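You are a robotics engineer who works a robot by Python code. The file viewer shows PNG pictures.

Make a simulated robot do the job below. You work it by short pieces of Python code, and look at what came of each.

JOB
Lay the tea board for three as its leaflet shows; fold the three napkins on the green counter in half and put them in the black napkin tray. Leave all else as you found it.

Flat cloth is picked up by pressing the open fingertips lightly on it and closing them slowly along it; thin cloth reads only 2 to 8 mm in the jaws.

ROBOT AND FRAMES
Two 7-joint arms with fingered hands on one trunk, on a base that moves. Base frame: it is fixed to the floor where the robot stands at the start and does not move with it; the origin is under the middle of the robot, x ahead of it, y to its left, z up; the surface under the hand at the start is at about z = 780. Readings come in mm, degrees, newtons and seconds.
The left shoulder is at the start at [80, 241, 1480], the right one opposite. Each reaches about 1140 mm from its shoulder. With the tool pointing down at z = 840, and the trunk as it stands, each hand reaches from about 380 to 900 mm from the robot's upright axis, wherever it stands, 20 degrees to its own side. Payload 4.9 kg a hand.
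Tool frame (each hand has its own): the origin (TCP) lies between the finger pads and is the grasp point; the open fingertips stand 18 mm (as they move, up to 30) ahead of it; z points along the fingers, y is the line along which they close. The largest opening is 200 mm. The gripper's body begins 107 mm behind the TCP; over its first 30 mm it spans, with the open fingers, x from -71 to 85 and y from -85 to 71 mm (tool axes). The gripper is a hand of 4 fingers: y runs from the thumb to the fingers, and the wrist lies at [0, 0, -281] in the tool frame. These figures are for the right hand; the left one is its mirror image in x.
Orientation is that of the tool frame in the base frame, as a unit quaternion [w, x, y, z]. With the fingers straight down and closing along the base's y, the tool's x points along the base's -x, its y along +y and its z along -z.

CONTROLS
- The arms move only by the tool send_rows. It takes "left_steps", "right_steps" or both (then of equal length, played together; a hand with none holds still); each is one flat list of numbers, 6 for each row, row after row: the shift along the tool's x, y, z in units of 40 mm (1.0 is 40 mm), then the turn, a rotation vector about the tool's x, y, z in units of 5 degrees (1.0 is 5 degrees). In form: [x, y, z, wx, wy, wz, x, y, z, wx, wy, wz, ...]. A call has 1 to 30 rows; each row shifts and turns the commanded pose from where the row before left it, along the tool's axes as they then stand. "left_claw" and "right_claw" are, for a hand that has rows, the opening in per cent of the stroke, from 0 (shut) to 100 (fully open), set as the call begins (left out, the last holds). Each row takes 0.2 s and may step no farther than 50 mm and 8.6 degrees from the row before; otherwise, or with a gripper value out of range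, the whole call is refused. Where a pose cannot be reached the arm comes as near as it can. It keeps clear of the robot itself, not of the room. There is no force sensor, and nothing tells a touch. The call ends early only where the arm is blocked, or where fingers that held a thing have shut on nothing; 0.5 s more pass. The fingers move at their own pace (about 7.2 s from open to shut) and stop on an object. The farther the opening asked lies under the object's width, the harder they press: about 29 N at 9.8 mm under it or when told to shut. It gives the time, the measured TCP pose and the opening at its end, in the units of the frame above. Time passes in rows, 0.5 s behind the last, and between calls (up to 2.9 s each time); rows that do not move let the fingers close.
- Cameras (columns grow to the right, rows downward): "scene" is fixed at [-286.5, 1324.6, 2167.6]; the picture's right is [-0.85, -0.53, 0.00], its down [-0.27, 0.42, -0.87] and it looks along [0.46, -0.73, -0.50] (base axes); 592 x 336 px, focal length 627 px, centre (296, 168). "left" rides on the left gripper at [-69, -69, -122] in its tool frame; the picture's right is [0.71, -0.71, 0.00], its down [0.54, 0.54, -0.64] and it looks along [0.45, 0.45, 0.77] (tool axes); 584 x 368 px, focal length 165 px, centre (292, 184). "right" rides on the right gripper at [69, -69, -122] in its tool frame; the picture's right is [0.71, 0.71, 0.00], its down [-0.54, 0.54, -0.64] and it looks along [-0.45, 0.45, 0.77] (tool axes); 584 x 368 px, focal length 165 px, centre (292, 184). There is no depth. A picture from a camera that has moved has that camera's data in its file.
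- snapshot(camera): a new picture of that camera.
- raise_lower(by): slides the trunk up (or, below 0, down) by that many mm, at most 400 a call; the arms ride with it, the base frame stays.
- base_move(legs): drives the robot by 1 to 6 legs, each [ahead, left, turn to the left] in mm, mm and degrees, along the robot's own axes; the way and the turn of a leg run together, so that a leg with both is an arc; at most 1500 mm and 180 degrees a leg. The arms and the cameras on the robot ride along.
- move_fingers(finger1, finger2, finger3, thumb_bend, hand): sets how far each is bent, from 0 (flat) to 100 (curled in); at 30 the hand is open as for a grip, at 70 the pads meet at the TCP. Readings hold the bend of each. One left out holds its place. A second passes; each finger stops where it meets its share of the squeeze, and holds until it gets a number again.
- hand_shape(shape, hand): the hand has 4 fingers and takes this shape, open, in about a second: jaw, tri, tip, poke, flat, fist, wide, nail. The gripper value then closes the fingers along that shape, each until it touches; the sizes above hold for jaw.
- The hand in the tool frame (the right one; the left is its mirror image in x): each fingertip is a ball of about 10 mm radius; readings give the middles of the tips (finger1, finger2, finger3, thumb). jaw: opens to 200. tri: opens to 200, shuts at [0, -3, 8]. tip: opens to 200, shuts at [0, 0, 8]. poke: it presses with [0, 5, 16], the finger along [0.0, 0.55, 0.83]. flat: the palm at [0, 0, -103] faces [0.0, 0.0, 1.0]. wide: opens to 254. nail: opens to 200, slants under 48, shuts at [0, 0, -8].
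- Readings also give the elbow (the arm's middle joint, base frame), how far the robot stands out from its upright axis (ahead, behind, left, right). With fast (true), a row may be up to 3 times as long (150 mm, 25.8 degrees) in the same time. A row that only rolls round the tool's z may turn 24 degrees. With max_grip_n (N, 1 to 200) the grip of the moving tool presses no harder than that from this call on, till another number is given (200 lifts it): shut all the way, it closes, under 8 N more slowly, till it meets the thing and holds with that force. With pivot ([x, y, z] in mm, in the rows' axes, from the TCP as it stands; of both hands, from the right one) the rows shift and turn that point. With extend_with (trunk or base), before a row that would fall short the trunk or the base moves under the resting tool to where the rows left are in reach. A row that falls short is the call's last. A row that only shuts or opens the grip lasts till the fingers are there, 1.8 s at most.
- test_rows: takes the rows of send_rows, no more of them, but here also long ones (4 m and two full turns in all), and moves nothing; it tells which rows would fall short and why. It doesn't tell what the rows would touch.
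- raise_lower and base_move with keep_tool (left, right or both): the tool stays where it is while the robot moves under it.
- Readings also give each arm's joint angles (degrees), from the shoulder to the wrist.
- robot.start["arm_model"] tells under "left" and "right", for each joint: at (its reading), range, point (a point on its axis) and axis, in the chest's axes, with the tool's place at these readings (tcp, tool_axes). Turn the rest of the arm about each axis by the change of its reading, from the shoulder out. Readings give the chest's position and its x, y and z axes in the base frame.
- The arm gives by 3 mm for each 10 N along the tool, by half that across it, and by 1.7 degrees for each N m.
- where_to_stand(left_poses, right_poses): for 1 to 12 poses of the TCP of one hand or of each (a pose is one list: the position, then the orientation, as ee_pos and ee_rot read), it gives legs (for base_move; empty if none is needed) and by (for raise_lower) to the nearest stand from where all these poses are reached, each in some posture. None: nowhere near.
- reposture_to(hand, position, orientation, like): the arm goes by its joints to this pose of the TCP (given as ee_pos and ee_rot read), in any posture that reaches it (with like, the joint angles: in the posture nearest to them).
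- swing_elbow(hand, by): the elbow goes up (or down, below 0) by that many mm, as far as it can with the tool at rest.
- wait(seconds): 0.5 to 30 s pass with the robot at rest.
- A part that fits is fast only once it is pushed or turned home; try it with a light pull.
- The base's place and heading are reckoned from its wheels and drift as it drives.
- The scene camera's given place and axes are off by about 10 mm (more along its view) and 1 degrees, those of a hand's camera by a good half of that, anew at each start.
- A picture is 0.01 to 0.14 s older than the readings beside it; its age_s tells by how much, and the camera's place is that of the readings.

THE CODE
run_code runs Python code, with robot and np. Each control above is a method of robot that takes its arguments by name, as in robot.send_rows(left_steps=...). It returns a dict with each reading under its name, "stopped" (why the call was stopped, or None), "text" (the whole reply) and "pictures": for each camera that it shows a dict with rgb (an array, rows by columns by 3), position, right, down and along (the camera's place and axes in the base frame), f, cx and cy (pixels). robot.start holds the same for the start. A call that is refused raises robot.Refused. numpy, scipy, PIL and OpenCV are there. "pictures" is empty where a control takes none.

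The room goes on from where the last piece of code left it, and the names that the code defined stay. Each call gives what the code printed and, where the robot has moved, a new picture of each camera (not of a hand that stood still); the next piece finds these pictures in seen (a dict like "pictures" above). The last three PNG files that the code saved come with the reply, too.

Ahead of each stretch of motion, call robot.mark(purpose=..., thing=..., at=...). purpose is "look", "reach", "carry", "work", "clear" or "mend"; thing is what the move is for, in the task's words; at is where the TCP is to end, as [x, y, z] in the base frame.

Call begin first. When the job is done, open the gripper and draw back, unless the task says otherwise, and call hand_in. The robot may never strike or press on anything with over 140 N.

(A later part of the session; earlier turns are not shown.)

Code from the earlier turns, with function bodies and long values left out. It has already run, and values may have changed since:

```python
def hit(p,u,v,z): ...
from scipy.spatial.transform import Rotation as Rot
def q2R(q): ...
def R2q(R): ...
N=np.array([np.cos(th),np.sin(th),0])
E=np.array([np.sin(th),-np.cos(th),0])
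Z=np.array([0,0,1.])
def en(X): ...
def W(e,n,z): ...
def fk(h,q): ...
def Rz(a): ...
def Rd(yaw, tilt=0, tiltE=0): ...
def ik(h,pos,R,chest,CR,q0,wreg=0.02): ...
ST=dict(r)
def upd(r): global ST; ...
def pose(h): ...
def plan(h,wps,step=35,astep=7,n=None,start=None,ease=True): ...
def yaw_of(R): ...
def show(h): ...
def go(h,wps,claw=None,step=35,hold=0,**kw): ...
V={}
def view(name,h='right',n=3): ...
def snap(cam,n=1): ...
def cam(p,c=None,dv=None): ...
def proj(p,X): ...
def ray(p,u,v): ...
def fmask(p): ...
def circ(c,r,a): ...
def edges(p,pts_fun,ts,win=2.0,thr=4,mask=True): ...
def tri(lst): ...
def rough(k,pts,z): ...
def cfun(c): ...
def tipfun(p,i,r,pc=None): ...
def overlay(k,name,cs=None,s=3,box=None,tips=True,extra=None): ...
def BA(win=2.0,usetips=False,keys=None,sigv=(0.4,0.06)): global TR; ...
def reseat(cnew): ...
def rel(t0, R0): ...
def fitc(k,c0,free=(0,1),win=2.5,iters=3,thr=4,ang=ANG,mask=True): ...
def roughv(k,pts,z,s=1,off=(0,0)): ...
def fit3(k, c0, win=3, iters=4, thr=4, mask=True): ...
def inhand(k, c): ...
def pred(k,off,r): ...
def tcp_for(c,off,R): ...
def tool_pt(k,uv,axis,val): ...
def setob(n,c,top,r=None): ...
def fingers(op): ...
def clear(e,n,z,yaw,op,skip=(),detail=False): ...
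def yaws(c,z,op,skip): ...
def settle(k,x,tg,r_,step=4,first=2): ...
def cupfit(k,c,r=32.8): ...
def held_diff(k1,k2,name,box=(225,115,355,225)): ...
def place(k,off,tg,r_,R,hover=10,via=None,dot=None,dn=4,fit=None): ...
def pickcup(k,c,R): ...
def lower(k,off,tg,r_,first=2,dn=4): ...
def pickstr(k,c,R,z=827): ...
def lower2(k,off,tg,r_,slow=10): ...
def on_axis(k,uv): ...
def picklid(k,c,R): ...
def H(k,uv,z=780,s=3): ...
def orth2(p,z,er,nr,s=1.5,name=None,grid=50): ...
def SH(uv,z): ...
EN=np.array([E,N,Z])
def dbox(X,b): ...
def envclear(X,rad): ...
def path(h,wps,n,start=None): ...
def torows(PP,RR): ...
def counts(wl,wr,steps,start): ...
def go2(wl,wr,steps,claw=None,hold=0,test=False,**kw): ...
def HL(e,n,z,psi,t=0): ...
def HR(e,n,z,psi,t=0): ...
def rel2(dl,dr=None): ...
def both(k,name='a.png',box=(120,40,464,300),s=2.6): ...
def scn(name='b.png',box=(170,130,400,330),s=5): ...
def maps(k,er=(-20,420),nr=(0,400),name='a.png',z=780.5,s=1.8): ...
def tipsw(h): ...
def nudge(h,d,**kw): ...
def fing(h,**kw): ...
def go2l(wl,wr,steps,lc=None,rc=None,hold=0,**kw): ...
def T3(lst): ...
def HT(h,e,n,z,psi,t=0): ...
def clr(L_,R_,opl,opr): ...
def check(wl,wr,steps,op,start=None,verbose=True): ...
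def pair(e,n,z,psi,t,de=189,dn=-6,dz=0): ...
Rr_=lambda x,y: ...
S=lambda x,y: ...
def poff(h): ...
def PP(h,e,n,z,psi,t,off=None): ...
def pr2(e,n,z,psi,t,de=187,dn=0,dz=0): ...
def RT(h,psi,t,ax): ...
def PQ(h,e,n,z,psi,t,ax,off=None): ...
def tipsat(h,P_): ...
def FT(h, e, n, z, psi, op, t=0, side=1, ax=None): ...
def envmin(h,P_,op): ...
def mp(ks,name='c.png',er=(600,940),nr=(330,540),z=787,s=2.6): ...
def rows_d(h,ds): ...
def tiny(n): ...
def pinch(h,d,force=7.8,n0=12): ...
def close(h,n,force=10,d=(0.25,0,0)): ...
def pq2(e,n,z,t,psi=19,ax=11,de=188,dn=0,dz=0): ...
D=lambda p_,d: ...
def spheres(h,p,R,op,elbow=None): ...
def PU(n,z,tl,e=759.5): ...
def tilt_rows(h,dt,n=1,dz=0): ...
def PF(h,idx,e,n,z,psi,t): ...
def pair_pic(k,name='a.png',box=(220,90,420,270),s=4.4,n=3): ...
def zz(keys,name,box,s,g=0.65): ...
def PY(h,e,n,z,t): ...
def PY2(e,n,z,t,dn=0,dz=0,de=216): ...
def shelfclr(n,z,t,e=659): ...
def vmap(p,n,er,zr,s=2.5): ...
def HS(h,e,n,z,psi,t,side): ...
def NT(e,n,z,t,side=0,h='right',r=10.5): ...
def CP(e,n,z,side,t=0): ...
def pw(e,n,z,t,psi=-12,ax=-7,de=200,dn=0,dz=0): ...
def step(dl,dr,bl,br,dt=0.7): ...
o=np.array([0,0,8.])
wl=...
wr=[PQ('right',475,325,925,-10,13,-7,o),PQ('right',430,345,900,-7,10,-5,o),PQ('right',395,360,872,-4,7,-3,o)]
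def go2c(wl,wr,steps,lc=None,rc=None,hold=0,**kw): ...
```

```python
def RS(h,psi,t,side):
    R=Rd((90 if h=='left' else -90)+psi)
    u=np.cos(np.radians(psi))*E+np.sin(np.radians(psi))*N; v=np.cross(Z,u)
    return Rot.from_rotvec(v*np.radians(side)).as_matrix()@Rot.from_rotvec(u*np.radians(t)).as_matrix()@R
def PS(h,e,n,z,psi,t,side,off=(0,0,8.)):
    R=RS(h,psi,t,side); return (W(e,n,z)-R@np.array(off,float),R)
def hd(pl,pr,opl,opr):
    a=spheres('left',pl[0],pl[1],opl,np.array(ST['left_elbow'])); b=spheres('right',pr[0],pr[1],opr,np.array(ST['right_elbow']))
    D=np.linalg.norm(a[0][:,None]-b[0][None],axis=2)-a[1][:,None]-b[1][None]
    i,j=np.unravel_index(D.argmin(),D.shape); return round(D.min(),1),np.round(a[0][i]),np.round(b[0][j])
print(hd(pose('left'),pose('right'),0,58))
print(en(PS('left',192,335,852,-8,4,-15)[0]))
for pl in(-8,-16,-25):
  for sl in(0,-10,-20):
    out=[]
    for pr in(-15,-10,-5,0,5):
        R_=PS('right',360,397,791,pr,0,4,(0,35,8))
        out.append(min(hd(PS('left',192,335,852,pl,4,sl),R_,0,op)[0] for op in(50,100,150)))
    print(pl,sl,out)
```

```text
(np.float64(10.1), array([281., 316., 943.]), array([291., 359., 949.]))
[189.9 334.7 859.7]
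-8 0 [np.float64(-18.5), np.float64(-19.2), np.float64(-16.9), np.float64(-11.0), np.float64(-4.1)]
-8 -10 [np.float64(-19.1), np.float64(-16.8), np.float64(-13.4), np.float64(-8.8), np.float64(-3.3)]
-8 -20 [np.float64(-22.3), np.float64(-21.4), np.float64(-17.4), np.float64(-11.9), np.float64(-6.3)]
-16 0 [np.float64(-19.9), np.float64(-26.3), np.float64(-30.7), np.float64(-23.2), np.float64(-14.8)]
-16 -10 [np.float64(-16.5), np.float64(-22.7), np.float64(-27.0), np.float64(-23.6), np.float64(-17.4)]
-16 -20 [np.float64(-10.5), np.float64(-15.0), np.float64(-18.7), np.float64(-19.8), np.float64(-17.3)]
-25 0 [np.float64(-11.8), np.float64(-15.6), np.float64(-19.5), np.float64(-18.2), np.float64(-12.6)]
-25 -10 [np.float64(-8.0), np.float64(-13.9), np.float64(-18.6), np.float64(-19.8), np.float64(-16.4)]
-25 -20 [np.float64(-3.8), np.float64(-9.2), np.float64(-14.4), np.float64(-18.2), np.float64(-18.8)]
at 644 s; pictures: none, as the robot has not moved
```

```python
res=[]
for (le,ln,lz) in[(192,335,852),(184,335,830),(180,345,820),(178,355,820),(176,370,820),(180,365,835),(190,360,852)]:
  best=[]
  for pl in(-35,-28,-21,-14,-7,0):
    for sl in(0,-6):
      for pr in(-25,-18,-12,-6,0,6):
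        R_=PS('right',360,397,791,pr,0,4,(0,35,8))
        ds=[hd(PS('left',le,ln,lz,pl,4,sl),R_,0,op) for op in(50,100,150)]
        best.append((min(d[0] for d in ds),pl,sl,pr))
  best.sort(reverse=True); print((le,ln,lz),'crest len %.0f'%np.linalg.norm(np.array([le-390,ln-388,lz-790])),best[:6])
```

```text
(192, 335, 852) crest len 214 [(np.float64(13.2), -35, -6, -25), (np.float64(8.3), -35, 0, -25), (np.float64(8.3), -35, -6, -18), (np.float64(7.7), -35, 0, -18), (np.float64(4.5), -35, 0, 6), (np.float64(3.7), -35, -6, 6)]
(184, 335, 830) crest len 216 [(np.float64(10.9), -35, -6, 6), (np.float64(10.4), -35, 0, 6), (np.float64(9.9), -28, 0, 6), (np.float64(8.8), -28, -6, 6), (np.float64(8.0), -35, -6, 0), (np.float64(7.4), -35, 0, -18)]
(180, 345, 820) crest len 216 [(np.float64(16.1), -21, 0, 6), (np.float64(15.5), -21, -6, 6), (np.float64(15.1), -28, -6, 6), (np.float64(14.3), -28, 0, 6), (np.float64(13.2), -35, -6, 6), (np.float64(12.1), -35, 0, 6)]
(178, 355, 820) crest len 217 [(np.float64(20.1), -28, -6, 6), (np.float64(19.3), -35, -6, 6), (np.float64(19.2), -28, 0, 6), (np.float64(18.5), -35, 0, 6), (np.float64(11.5), -21, 0, 0), (np.float64(11.3), -28, -6, 0)]
(176, 370, 820) crest len 217 [(np.float64(18.0), -35, -6, 6), (np.float64(17.3), -35, -6, 0), (np.float64(16.9), -35, 0, 6), (np.float64(16.6), -35, 0, 0), (np.float64(13.6), -28, -6, 0), (np.float64(12.9), -28, 0, 0)]
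(180, 365, 835) crest len 216 [(np.float64(17.3), -35, 0, 6), (np.float64(14.7), -35, -6, 6), (np.float64(13.4), -28, 0, 6), (np.float64(12.5), -28, -6, 6), (np.float64(7.6), -21, 0, 0), (np.float64(7.3), -35, 0, 0)]
(190, 360, 852) crest len 211 [(np.float64(1.2), -21, 0, 6), (np.float64(0.2), -14, 0, 0), (np.float64(-0.3), -21, -6, 6), (np.float64(-0.9), -35, 0, 6), (np.float64(-1.4), -14, -6, 0), (np.float64(-3.9), -28, 0, 6)]
at 644 s; pictures: none, as the robot has not moved
```

```python
wl=[PS('left',186,342,840,-20,4,0),PS('left',178,350,823,-26,4,0)]
wr=[PS('right',368,396,835,1,2,4,(0,35,8)),PS('right',359,397,806,2,0,5,(0,35,8))]
T=check(wl,wr,[10,8],(0,50))
print(en(wr[-1][0]))
print(np.round(en(wr[-1][0]+np.array([[146,0,-13.5],[0,35,8],[-146,0,-13.5],[0,-35,8]])@wr[-1][1].T),1))
for op in(50,100,150):
    R_=PS('right',359,397,790,2,0,5,(0,35,8)); print(op,hd(wl[-1],R_,0,op),envclear(*spheres('right',R_[0],R_[1],op,np.array(ST['right_elbow']))))
print(go2(wl,wr,[10,8],test=True))
```

```text
rows [5, 4] {('right', 'shelf'): (9.1, 9)} hands [10, 11, 12, 14, 11, 8, 8, 8, 9, 9] {'left': [52.0, 61.0, -94.0, 97.0, 60.0, -86.0, -160.0], 'right': [10.0, 86.0, -119.0, 78.0, 94.0, -56.0, 66.0]}
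[360.9 362.  814. ]
[[216.7 357.  840.1]
 [359.  397.  806. ]
 [507.5 367.2 814.7]
 [361.4 327.  806. ]]
50 (np.float64(12.3), array([186., 367., 834.]), array([218., 357., 824.])) {'shelf': np.float64(10.512624343709803), 'brL': np.float64(119.95687364801546), 'brR': np.float64(255.63826023325151), 'board': np.float64(99.91765435490211), 'trN': np.float64(96.83576569960216), 'trF': np.float64(173.90305139240274), 'trL': np.float64(94.08912470540503), 'trR': np.float64(396.089124705405), 'wall': np.float64(169.33452852558332), 'sock': np.float64(220.42151113682607), 'stack': np.float64(105.98643498599071)}
100 (np.float64(12.3), array([186., 367., 834.]), array([218., 357., 824.])) {'shelf': np.float64(10.512624343709803), 'brL': np.float64(119.95687364801546), 'brR': np.float64(255.63826023325151), 'board': np.float64(86.98724362123174), 'trN': np.float64(96.83576569960216), 'trF': np.float64(173.90305139240274), 'trL': np.float64(94.08912470540503), 'trR': np.float64(396.089124705405), 'wall': np.float64(158.00959748977226), 'sock': np.float64(220.42151113682607), 'stack': np.float64(95.07771304900105)}
150 (np.float64(12.3), array([186., 367., 834.]), array([218., 357., 824.])) {'shelf': np.float64(10.512624343709803), 'brL': np.float64(119.95687364801546), 'brR': np.float64(255.63826023325151), 'board': np.float64(72.74199155488039), 'trN': np.float64(96.83576569960216), 'trF': np.float64(173.90305139240274), 'trL': np.float64(94.08912470540503), 'trR': np.float64(396.089124705405), 'wall': np.float64(152.62021951091526), 'sock': np.float64(220.42151113682607), 'stack': np.float64(83.79243862159088)}
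every row is in reach
left fingertips at the last pose, as now bent (base frame): [[988.0, 16.0, 842.0], [885.0, -79.0, 821.0], [799.0, -189.0, 840.0], [899.0, -91.0, 825.0]]
right fingertips at the last pose, as now bent (base frame): [[890.0, -125.0, 840.0], [893.0, -274.0, 806.0], [817.0, -407.0, 814.0], [816.0, -254.0, 806.0]]
at 644 s; pictures: scene
```

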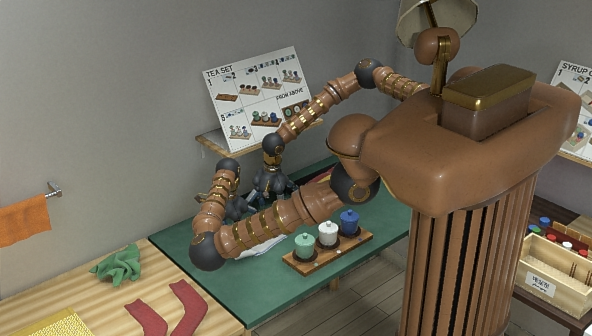

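```python
robot.mark(purpose='mend',thing='white napkin',at=[float(x) for x in wr[-1][0]])
r=go2c(wl,wr,[10,8],rc=25)
print(tipsw('right'),tipsw('left')[[1,3]])
both('w24',name='a.png',box=(120,0,464,328),s=2.4)
mp(['w24L','w24R'],'c.png',er=(230,450),nr=(240,450),z=782,s=3.8)
```

```text
left t 646.3 enz [177.2 349.8 830.9] yaw 63.8 zaxis [0.026, 0.059, -0.998] open 125.2 q [53.0, 61.6, -94.1, 98.0, 59.7, -86.6, -160.4] stopped None
right t 646.3 enz [360.7 361.8 813.2] yaw -88.1 zaxis [-0.083, -0.006, -0.996] open 49.9 q [9.5, 86.3, -119.5, 78.4, 94.5, -55.8, 66.4] stopped None
[[219.5 357.  835.5]
 [358.7 396.6 804.2]
 [506.9 367.2 814.4]
 [361.5 327.9 805.3]] [[172.7 338.3 820.9]
 [180.2 356.5 825.2]]
at 646 s; pictures: scene, right, left, a.png, c.png
```

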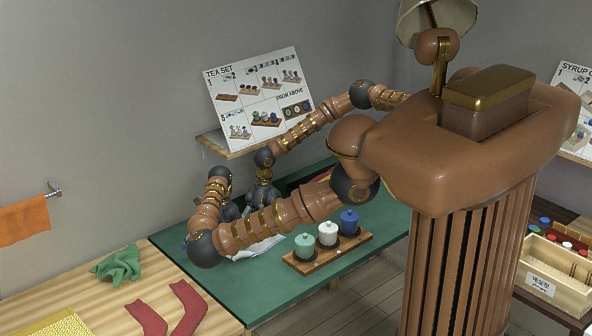

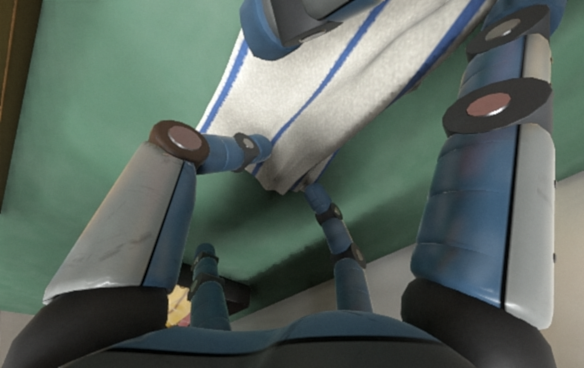

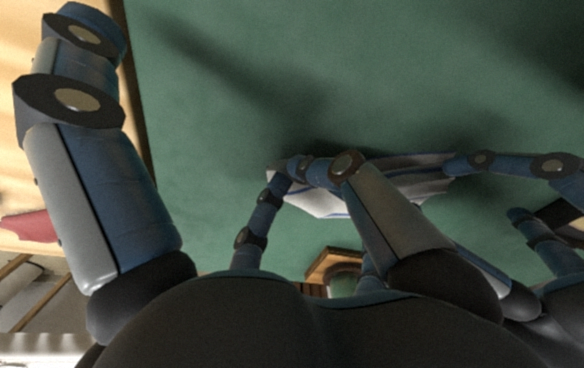

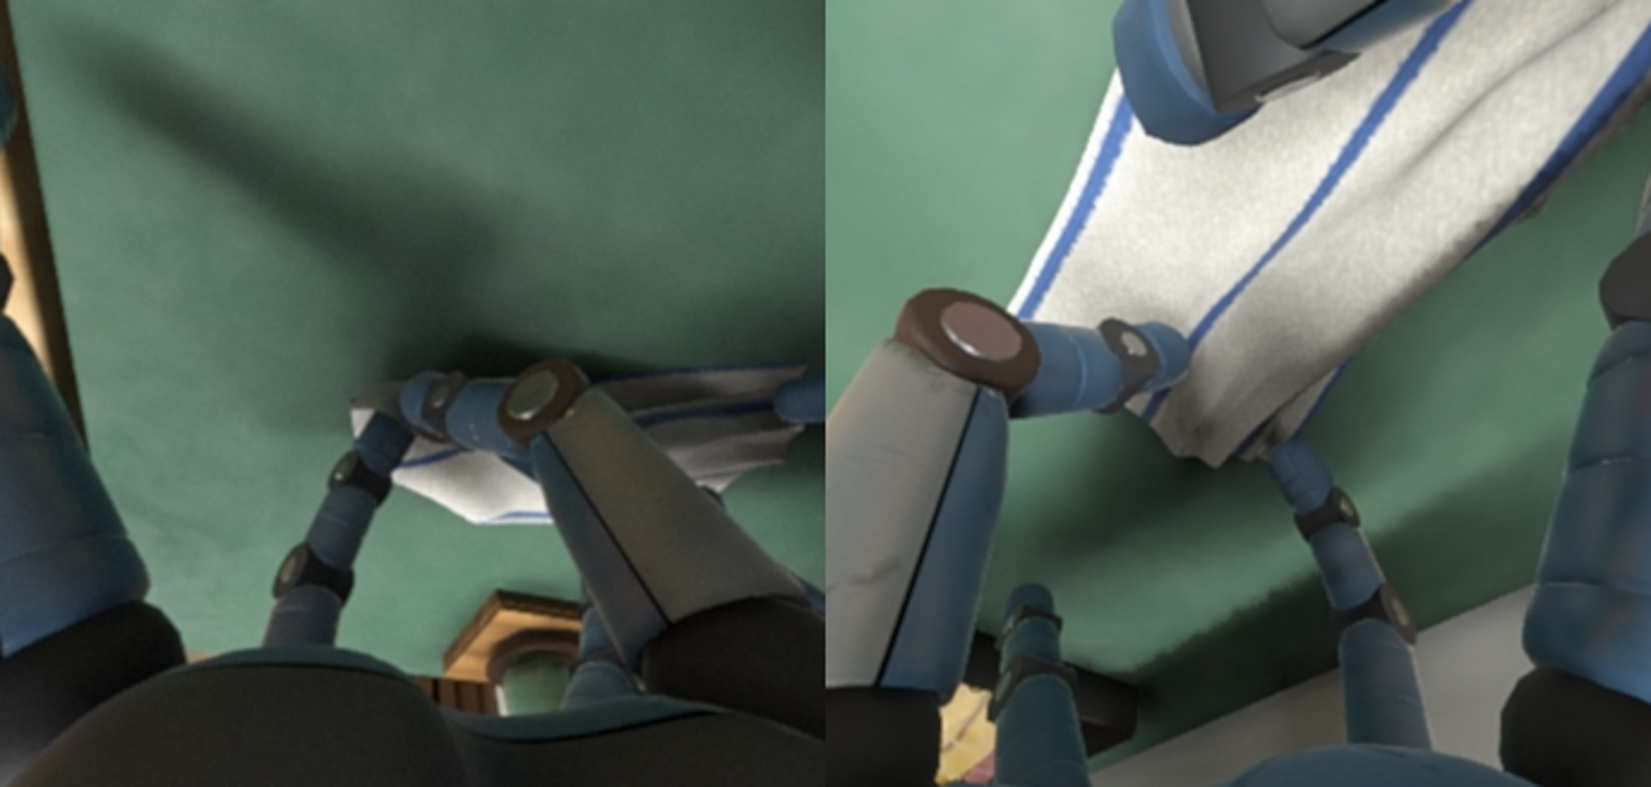

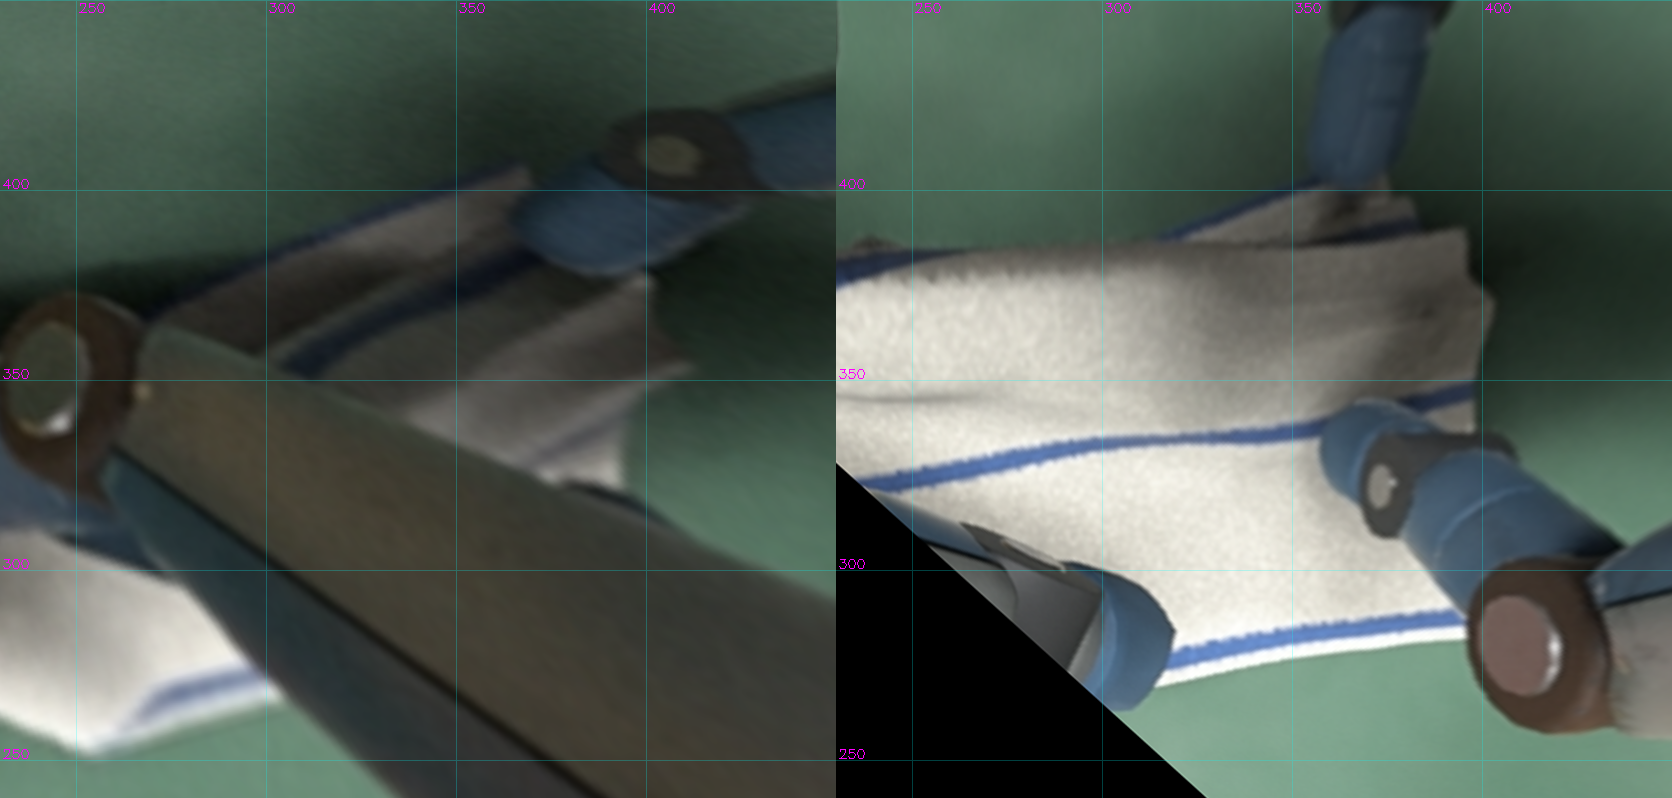

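```python
robot.mark(purpose='mend',thing='white napkin',at=[float(x) for x in W(361,361,798)])
rws=rows_d('right',[(0,-0.5,-6),(0,-0.5,-5),(0,0,-3.8)])
w=pose('right')[1].T@E*0.8/5
rws[3:6]=[float(x) for x in w]
r=upd(robot.send_rows(right_steps=rws,max_grip_n=20)); print(tipsw('right'))
for c in(31,37,43):
    r=upd(robot.send_rows(right_steps=[0.]*6,right_claw=c)); print(c,ST['right_opening'],np.round(tipsw('right')[[1,3]],1).tolist(),r['stopped'])
both('w25',name='a.png',box=(120,0,464,328),s=2.4)
mp(['w25L','w25R'],'c.png',er=(230,450),nr=(240,450),z=782,s=3.8)
```

```text
[[219.6 353.8 822.7]
 [358.2 395.2 791.5]
 [506.7 367.1 800.7]
 [361.7 326.5 791.7]]
31 65.5 [[358.2, 401.8, 791.9], [361.1, 319.3, 792.3]] None
37 75.3 [[357.7, 406.8, 792.5], [361.4, 314.2, 791.7]] None
43 88.5 [[357.8, 413.6, 791.8], [361.6, 306.7, 791.8]] None
at 651 s; pictures: scene, right, a.png, c.png
```

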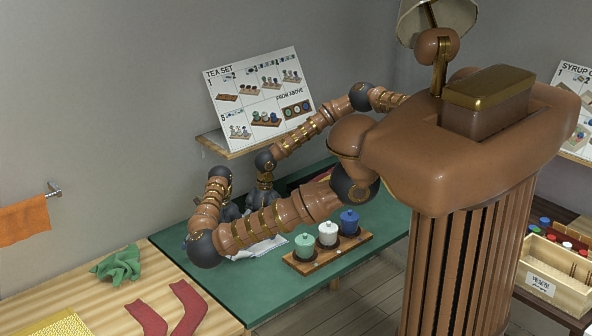

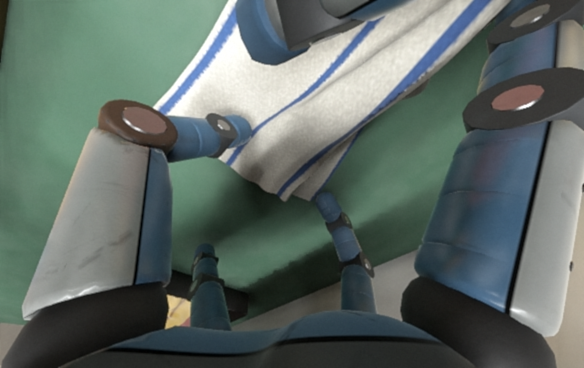

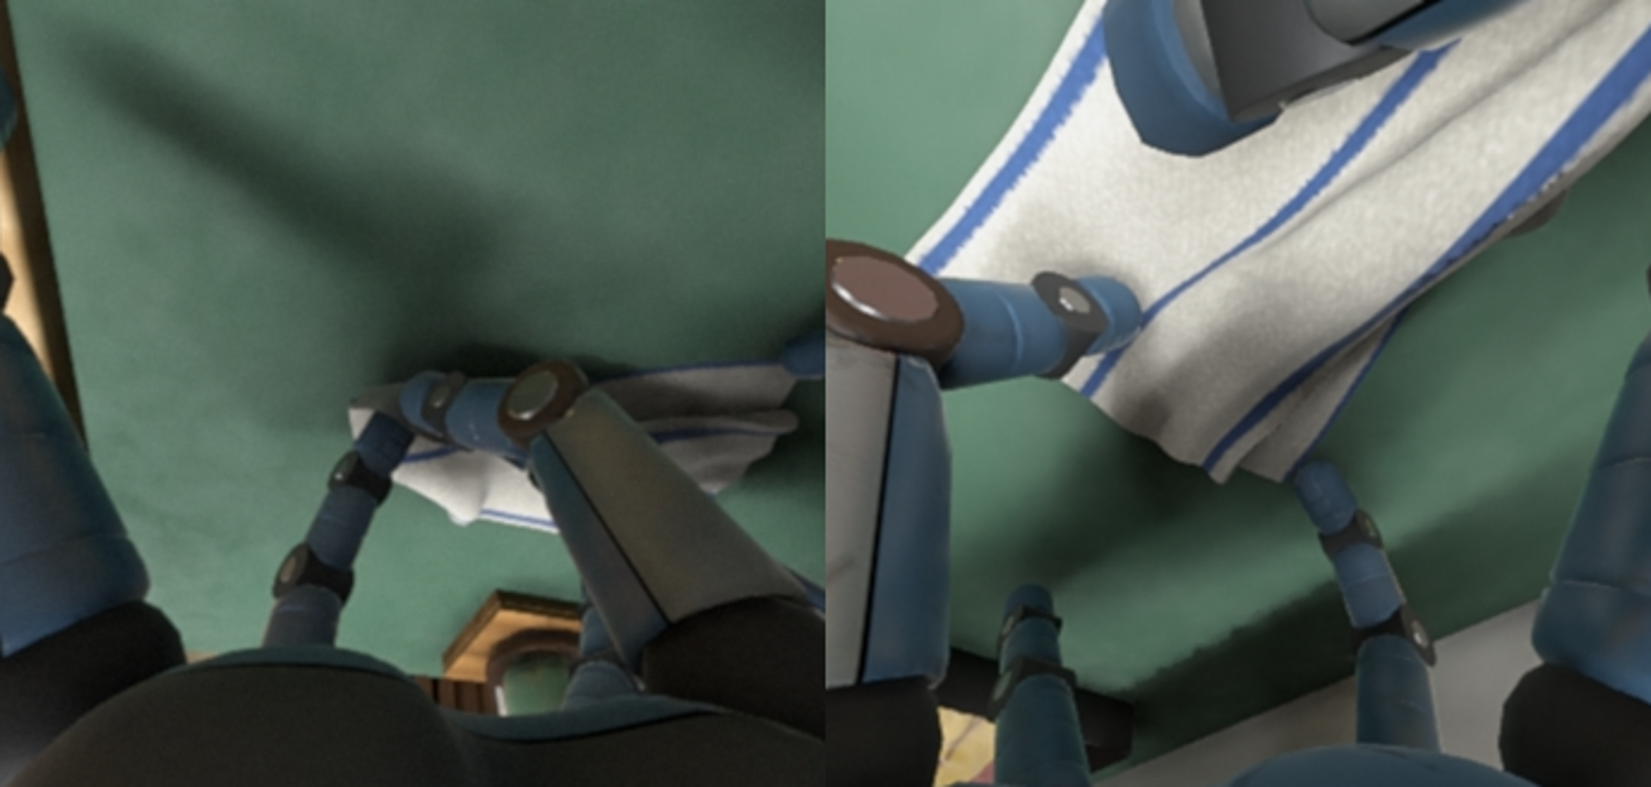

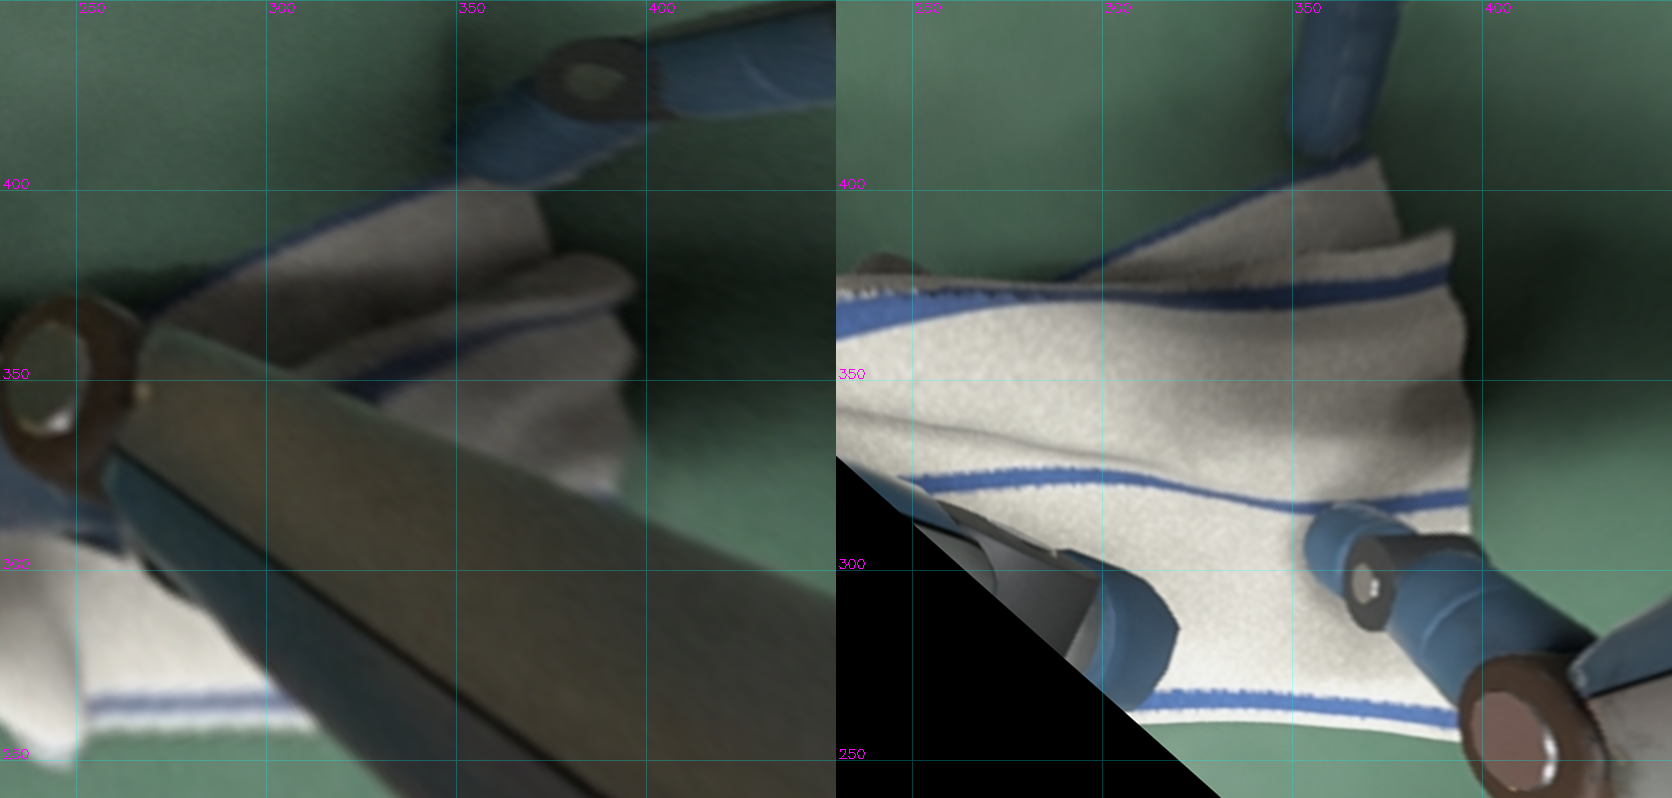

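```python
view('w25R',n=6); view('w25L','left',n=6)
cL=en(cam(V['w25L'])['position']); cR=en(cam(V['w25R'])['position']); print(cL,cR)
def lift(pts,c,z,z0=782):
    pts=np.array(pts,float); k=(c[2]-z)/(c[2]-z0); return c[:2]+(pts-c[:2])*k
def stereo(Lp,Rp,es):
    for e in es:
        best=None
        for z in np.arange(780,830,0.5):
            a=lift(Lp,cL,z); b=lift(Rp,cR,z)
            na=np.interp(e,a[:,0],a[:,1],left=np.nan,right=np.nan); nb=np.interp(e,b[:,0],b[:,1],left=np.nan,right=np.nan)
            if np.isfinite(na-nb) and (best is None or abs(na-nb)<best[0]): best=(abs(na-nb),z,na)
        print(e,best and np.round(best,1))
print('stripe C'); stereo([(315,349),(335,356),(350,361),(370,367),(385,370),(396,374)],[(270,370),(300,372),(320,371),(350,372),(370,374),(391,378)],[300,320,340,360,375])
print('crest'); stereo([(305,353),(325,362),(345,371),(365,378),(382,383),(397,377)],[(270,378),(300,376),(320,377),(350,381),(370,384),(392,389)],[300,320,340,360,375])
print('far edge'); stereo([(275,371),(300,383),(325,393),(350,402)],[(290,377),(325,392),(350,402),(372,409)],[300,320,340])
zz(['w25R'],'a.png',(200,100,400,230),8,0.7)
zz(['w25L'],'b.png',(350,130,480,220),12,0.55)
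```

```text
[145.6 428.9 955.3] [309.3 296.7 917.1]
stripe C
300 [  0.3 802.5 360.2]
320 [  0.  797.  362.8]
340 [  0.1 792.5 365.8]
360 [  0.1 789.  369.2]
375 [  0.2 788.5 372. ]
crest
300 [  0.2 799.5 365.7]
320 [  0. 794. 370.]
340 [  0.1 790.  375.1]
360 [  0.3 787.  379.9]
375 [  0.  785.5 383.3]
far edge
300 [  0.3 780.5 382. ]
320 [  0.1 781.  390.4]
340 [  0.2 781.5 398.1]
at 651 s; pictures: a.png, b.png
```

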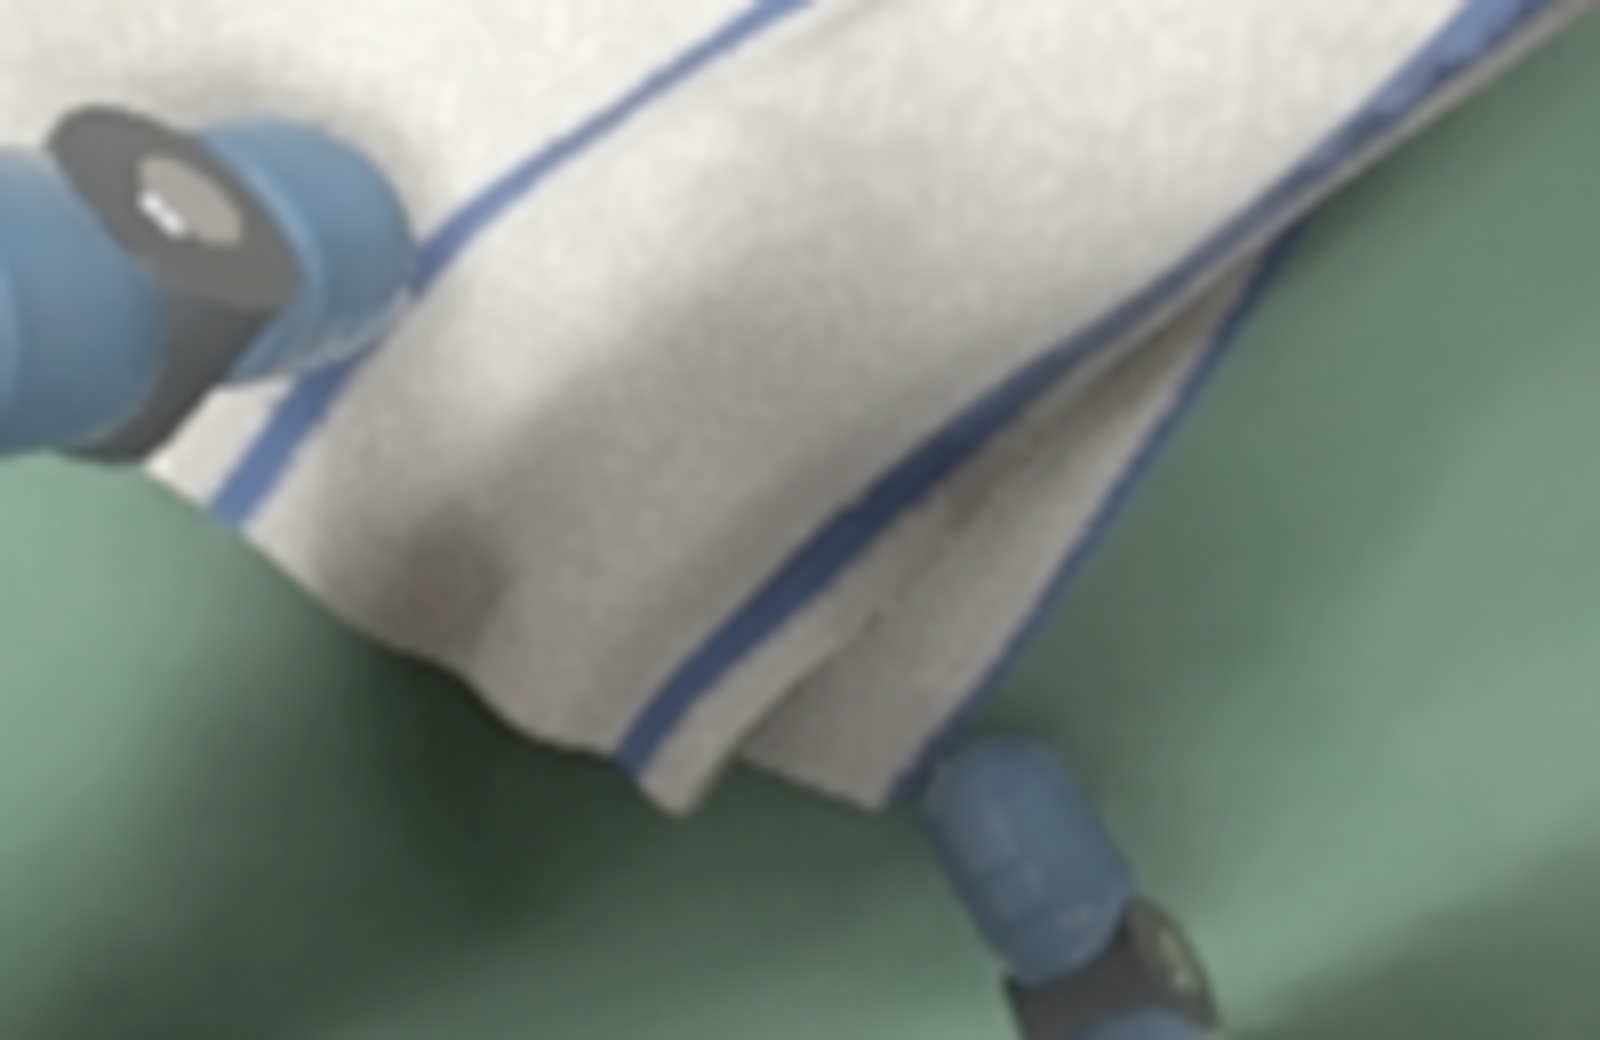

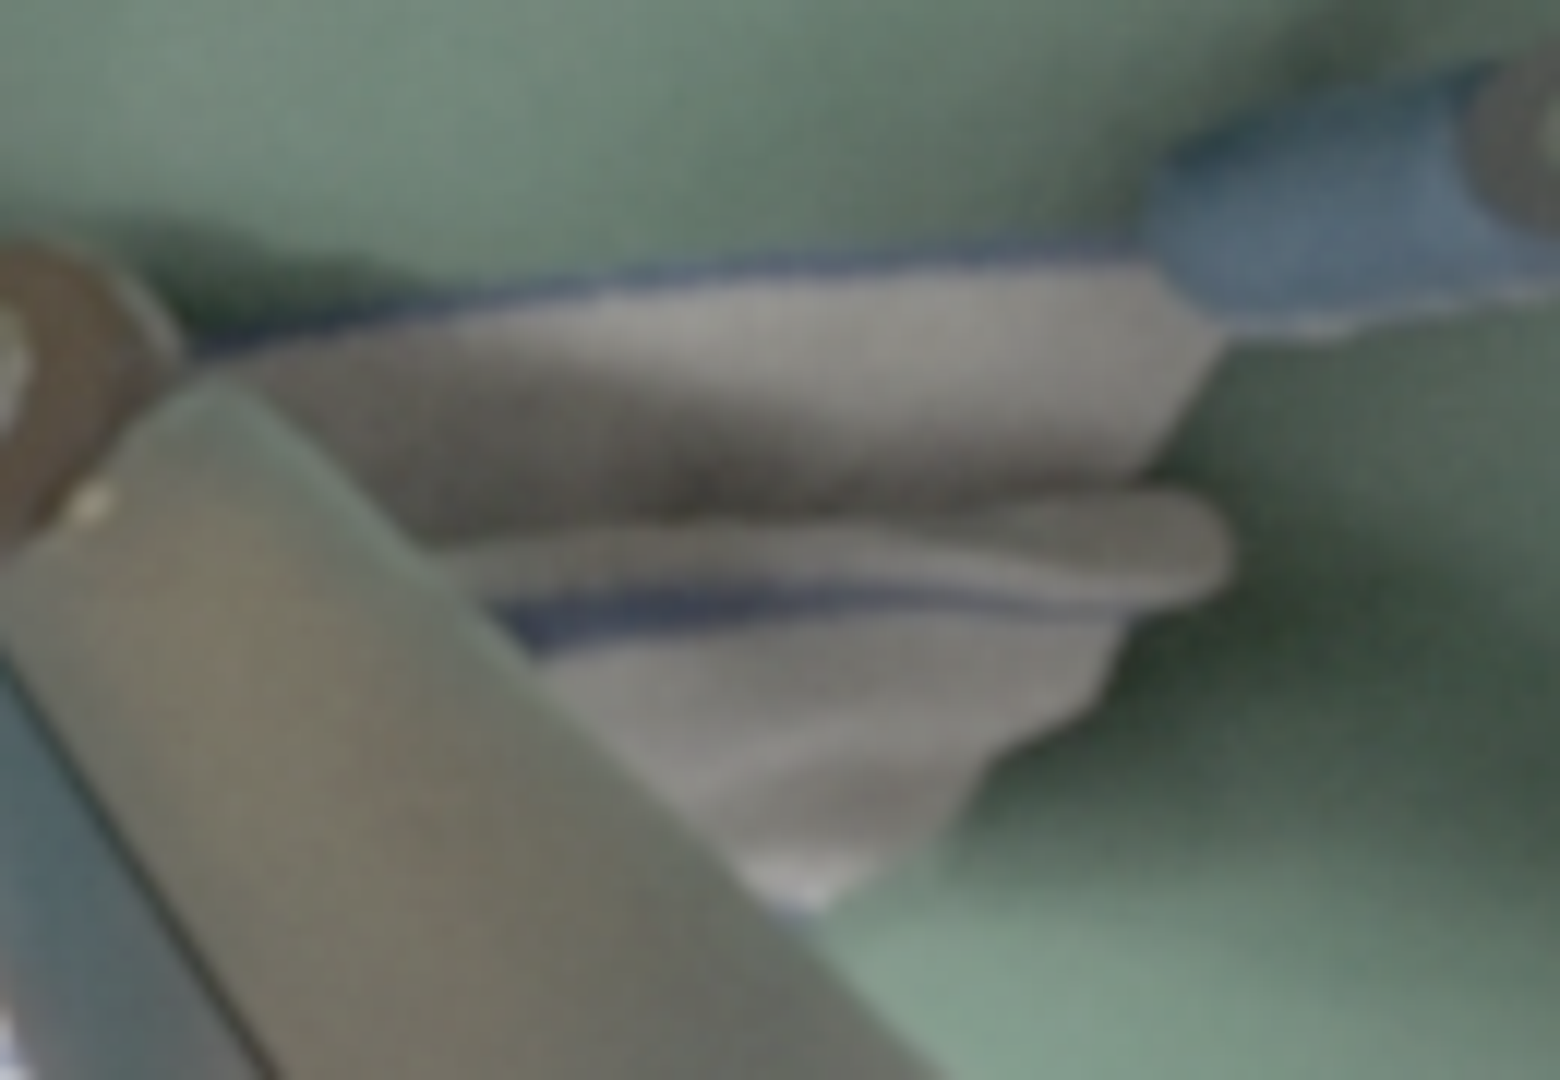

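```python
for c in(53,63,73):
    r=upd(robot.send_rows(right_steps=rows_d('right',[(-0.6,0,0)]*2),left_steps=rows_d('left',[(0.3,-1.2,-0.8)]*2),right_claw=c)); print(c,ST['right_opening'],np.round(tipsw('right')[[1,3]],1).tolist(),np.round(tipsw('left')[[1,3]],1).tolist(),r['stopped'])
both('w26',name='a.png',box=(120,0,464,328),s=2.4)
mp(['w26L','w26R'],'c.png',er=(200,430),nr=(200,430),z=782,s=3.6)
```

```text
53 105.3 [[356.7, 418.1, 793.1], [361.5, 294.8, 790.9]] [[173.4, 335.4, 818.9], [180.9, 353.6, 823.2]] None
63 133.8 [[353.2, 436.0, 792.0], [360.5, 282.6, 790.8]] [[174.4, 333.7, 817.9], [182.0, 351.9, 822.2]] None
73 143.9 [[352.3, 443.5, 790.9], [359.2, 277.3, 790.4]] [[174.5, 331.1, 816.3], [182.0, 349.3, 820.6]] None
at 654 s; pictures: scene, right, left, a.png, c.png
```

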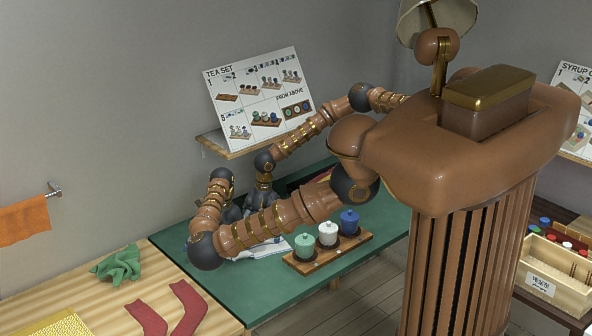

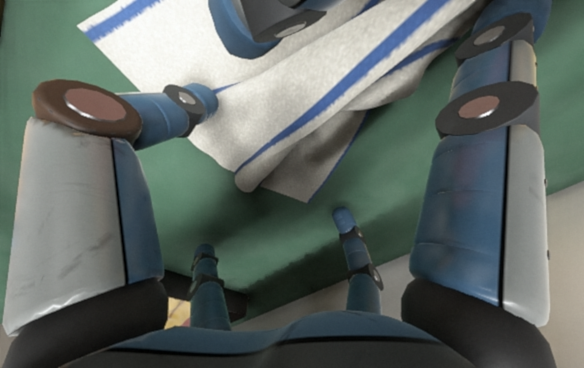

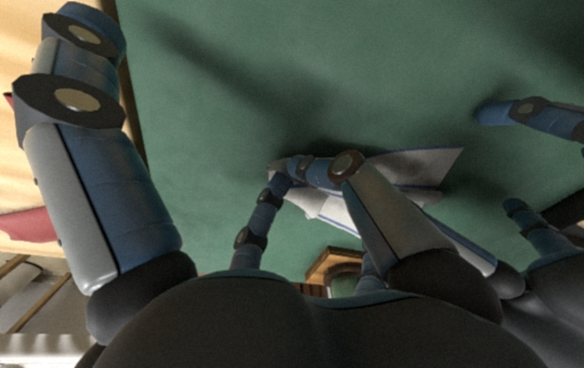

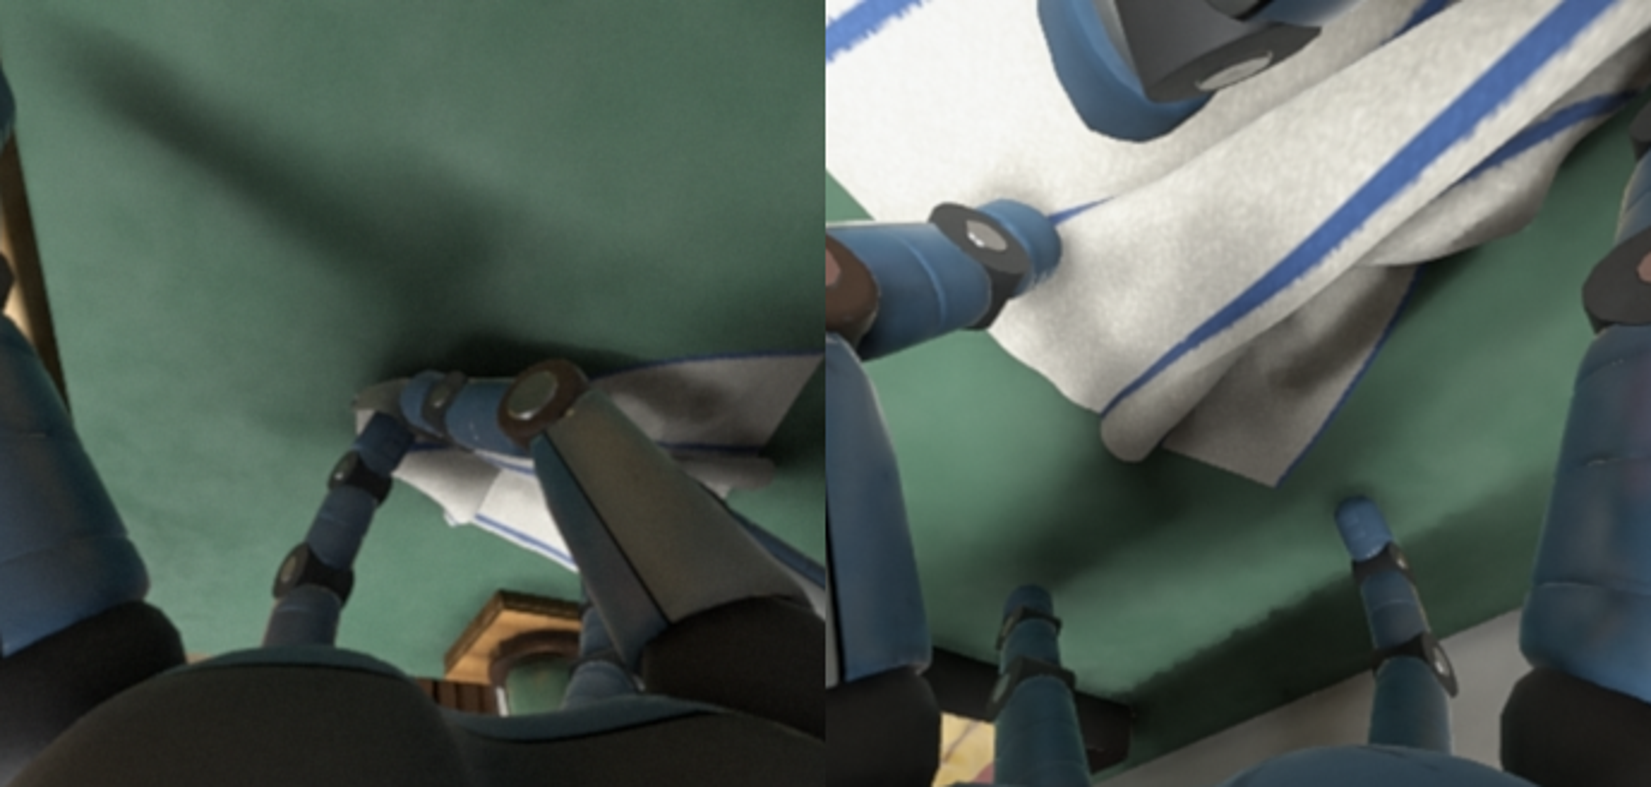

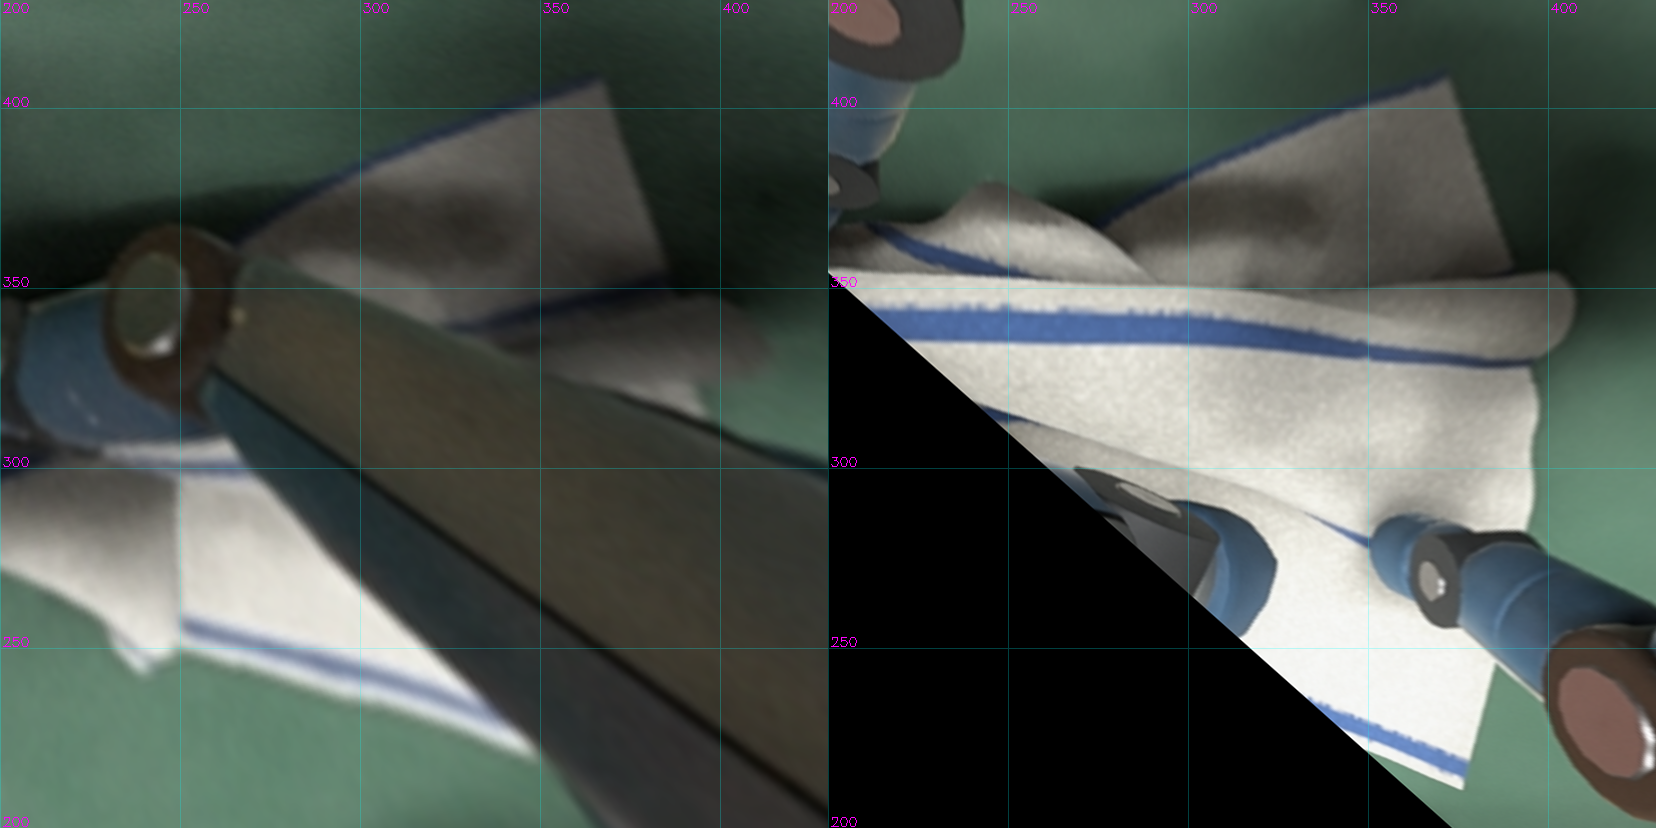

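```python
def rows_r(h,n,d=(0,0,0),tilt=0,yaw=0,side=0):
    p0,R0=pose(h); w=R0.T@(E*tilt+Z*yaw+N*side)/5/n; s=R0.T@(np.array(d,float)@EN)/40/n
    return [float(x) for x in np.tile(np.r_[s,w],n)]
robot.mark(purpose='mend',thing='white napkin',at=[float(x) for x in W(360,348,799)])
pv=[float(x) for x in ST['right_fingertips'][3]]; print(pv)
r=upd(robot.send_rows(right_steps=rows_r('right',4,(0,-11,-0.4),tilt=2.7,yaw=-4),right_claw=62,pivot=pv)); print(np.round(tipsw('right'),1).tolist(),r['stopped'])
fing('right',finger2=62); print(np.round(tipsw('right'),1).tolist())
both('w27',name='a.png',box=(120,0,464,328),s=2.4)
mp(['w27L','w27R'],'c.png',er=(200,430),nr=(200,430),z=782,s=3.6)
```

```text
[0.1, -84.0, 7.7]
[[219.0, 353.2, 827.8], [364.4, 421.1, 799.1], [508.2, 345.1, 802.5], [359.3, 281.8, 791.0]] None
right [[0.3, 47.0, 10.2], [-0.9, -73.4, 8.6]] [0.0, 55.0, 0.0, 45.0] z 802.6 None
[[219.5, 354.1, 825.9], [362.6, 397.4, 795.0], [508.7, 345.8, 802.7], [360.0, 277.1, 790.1]]
at 657 s; pictures: scene, right, a.png, c.png
```

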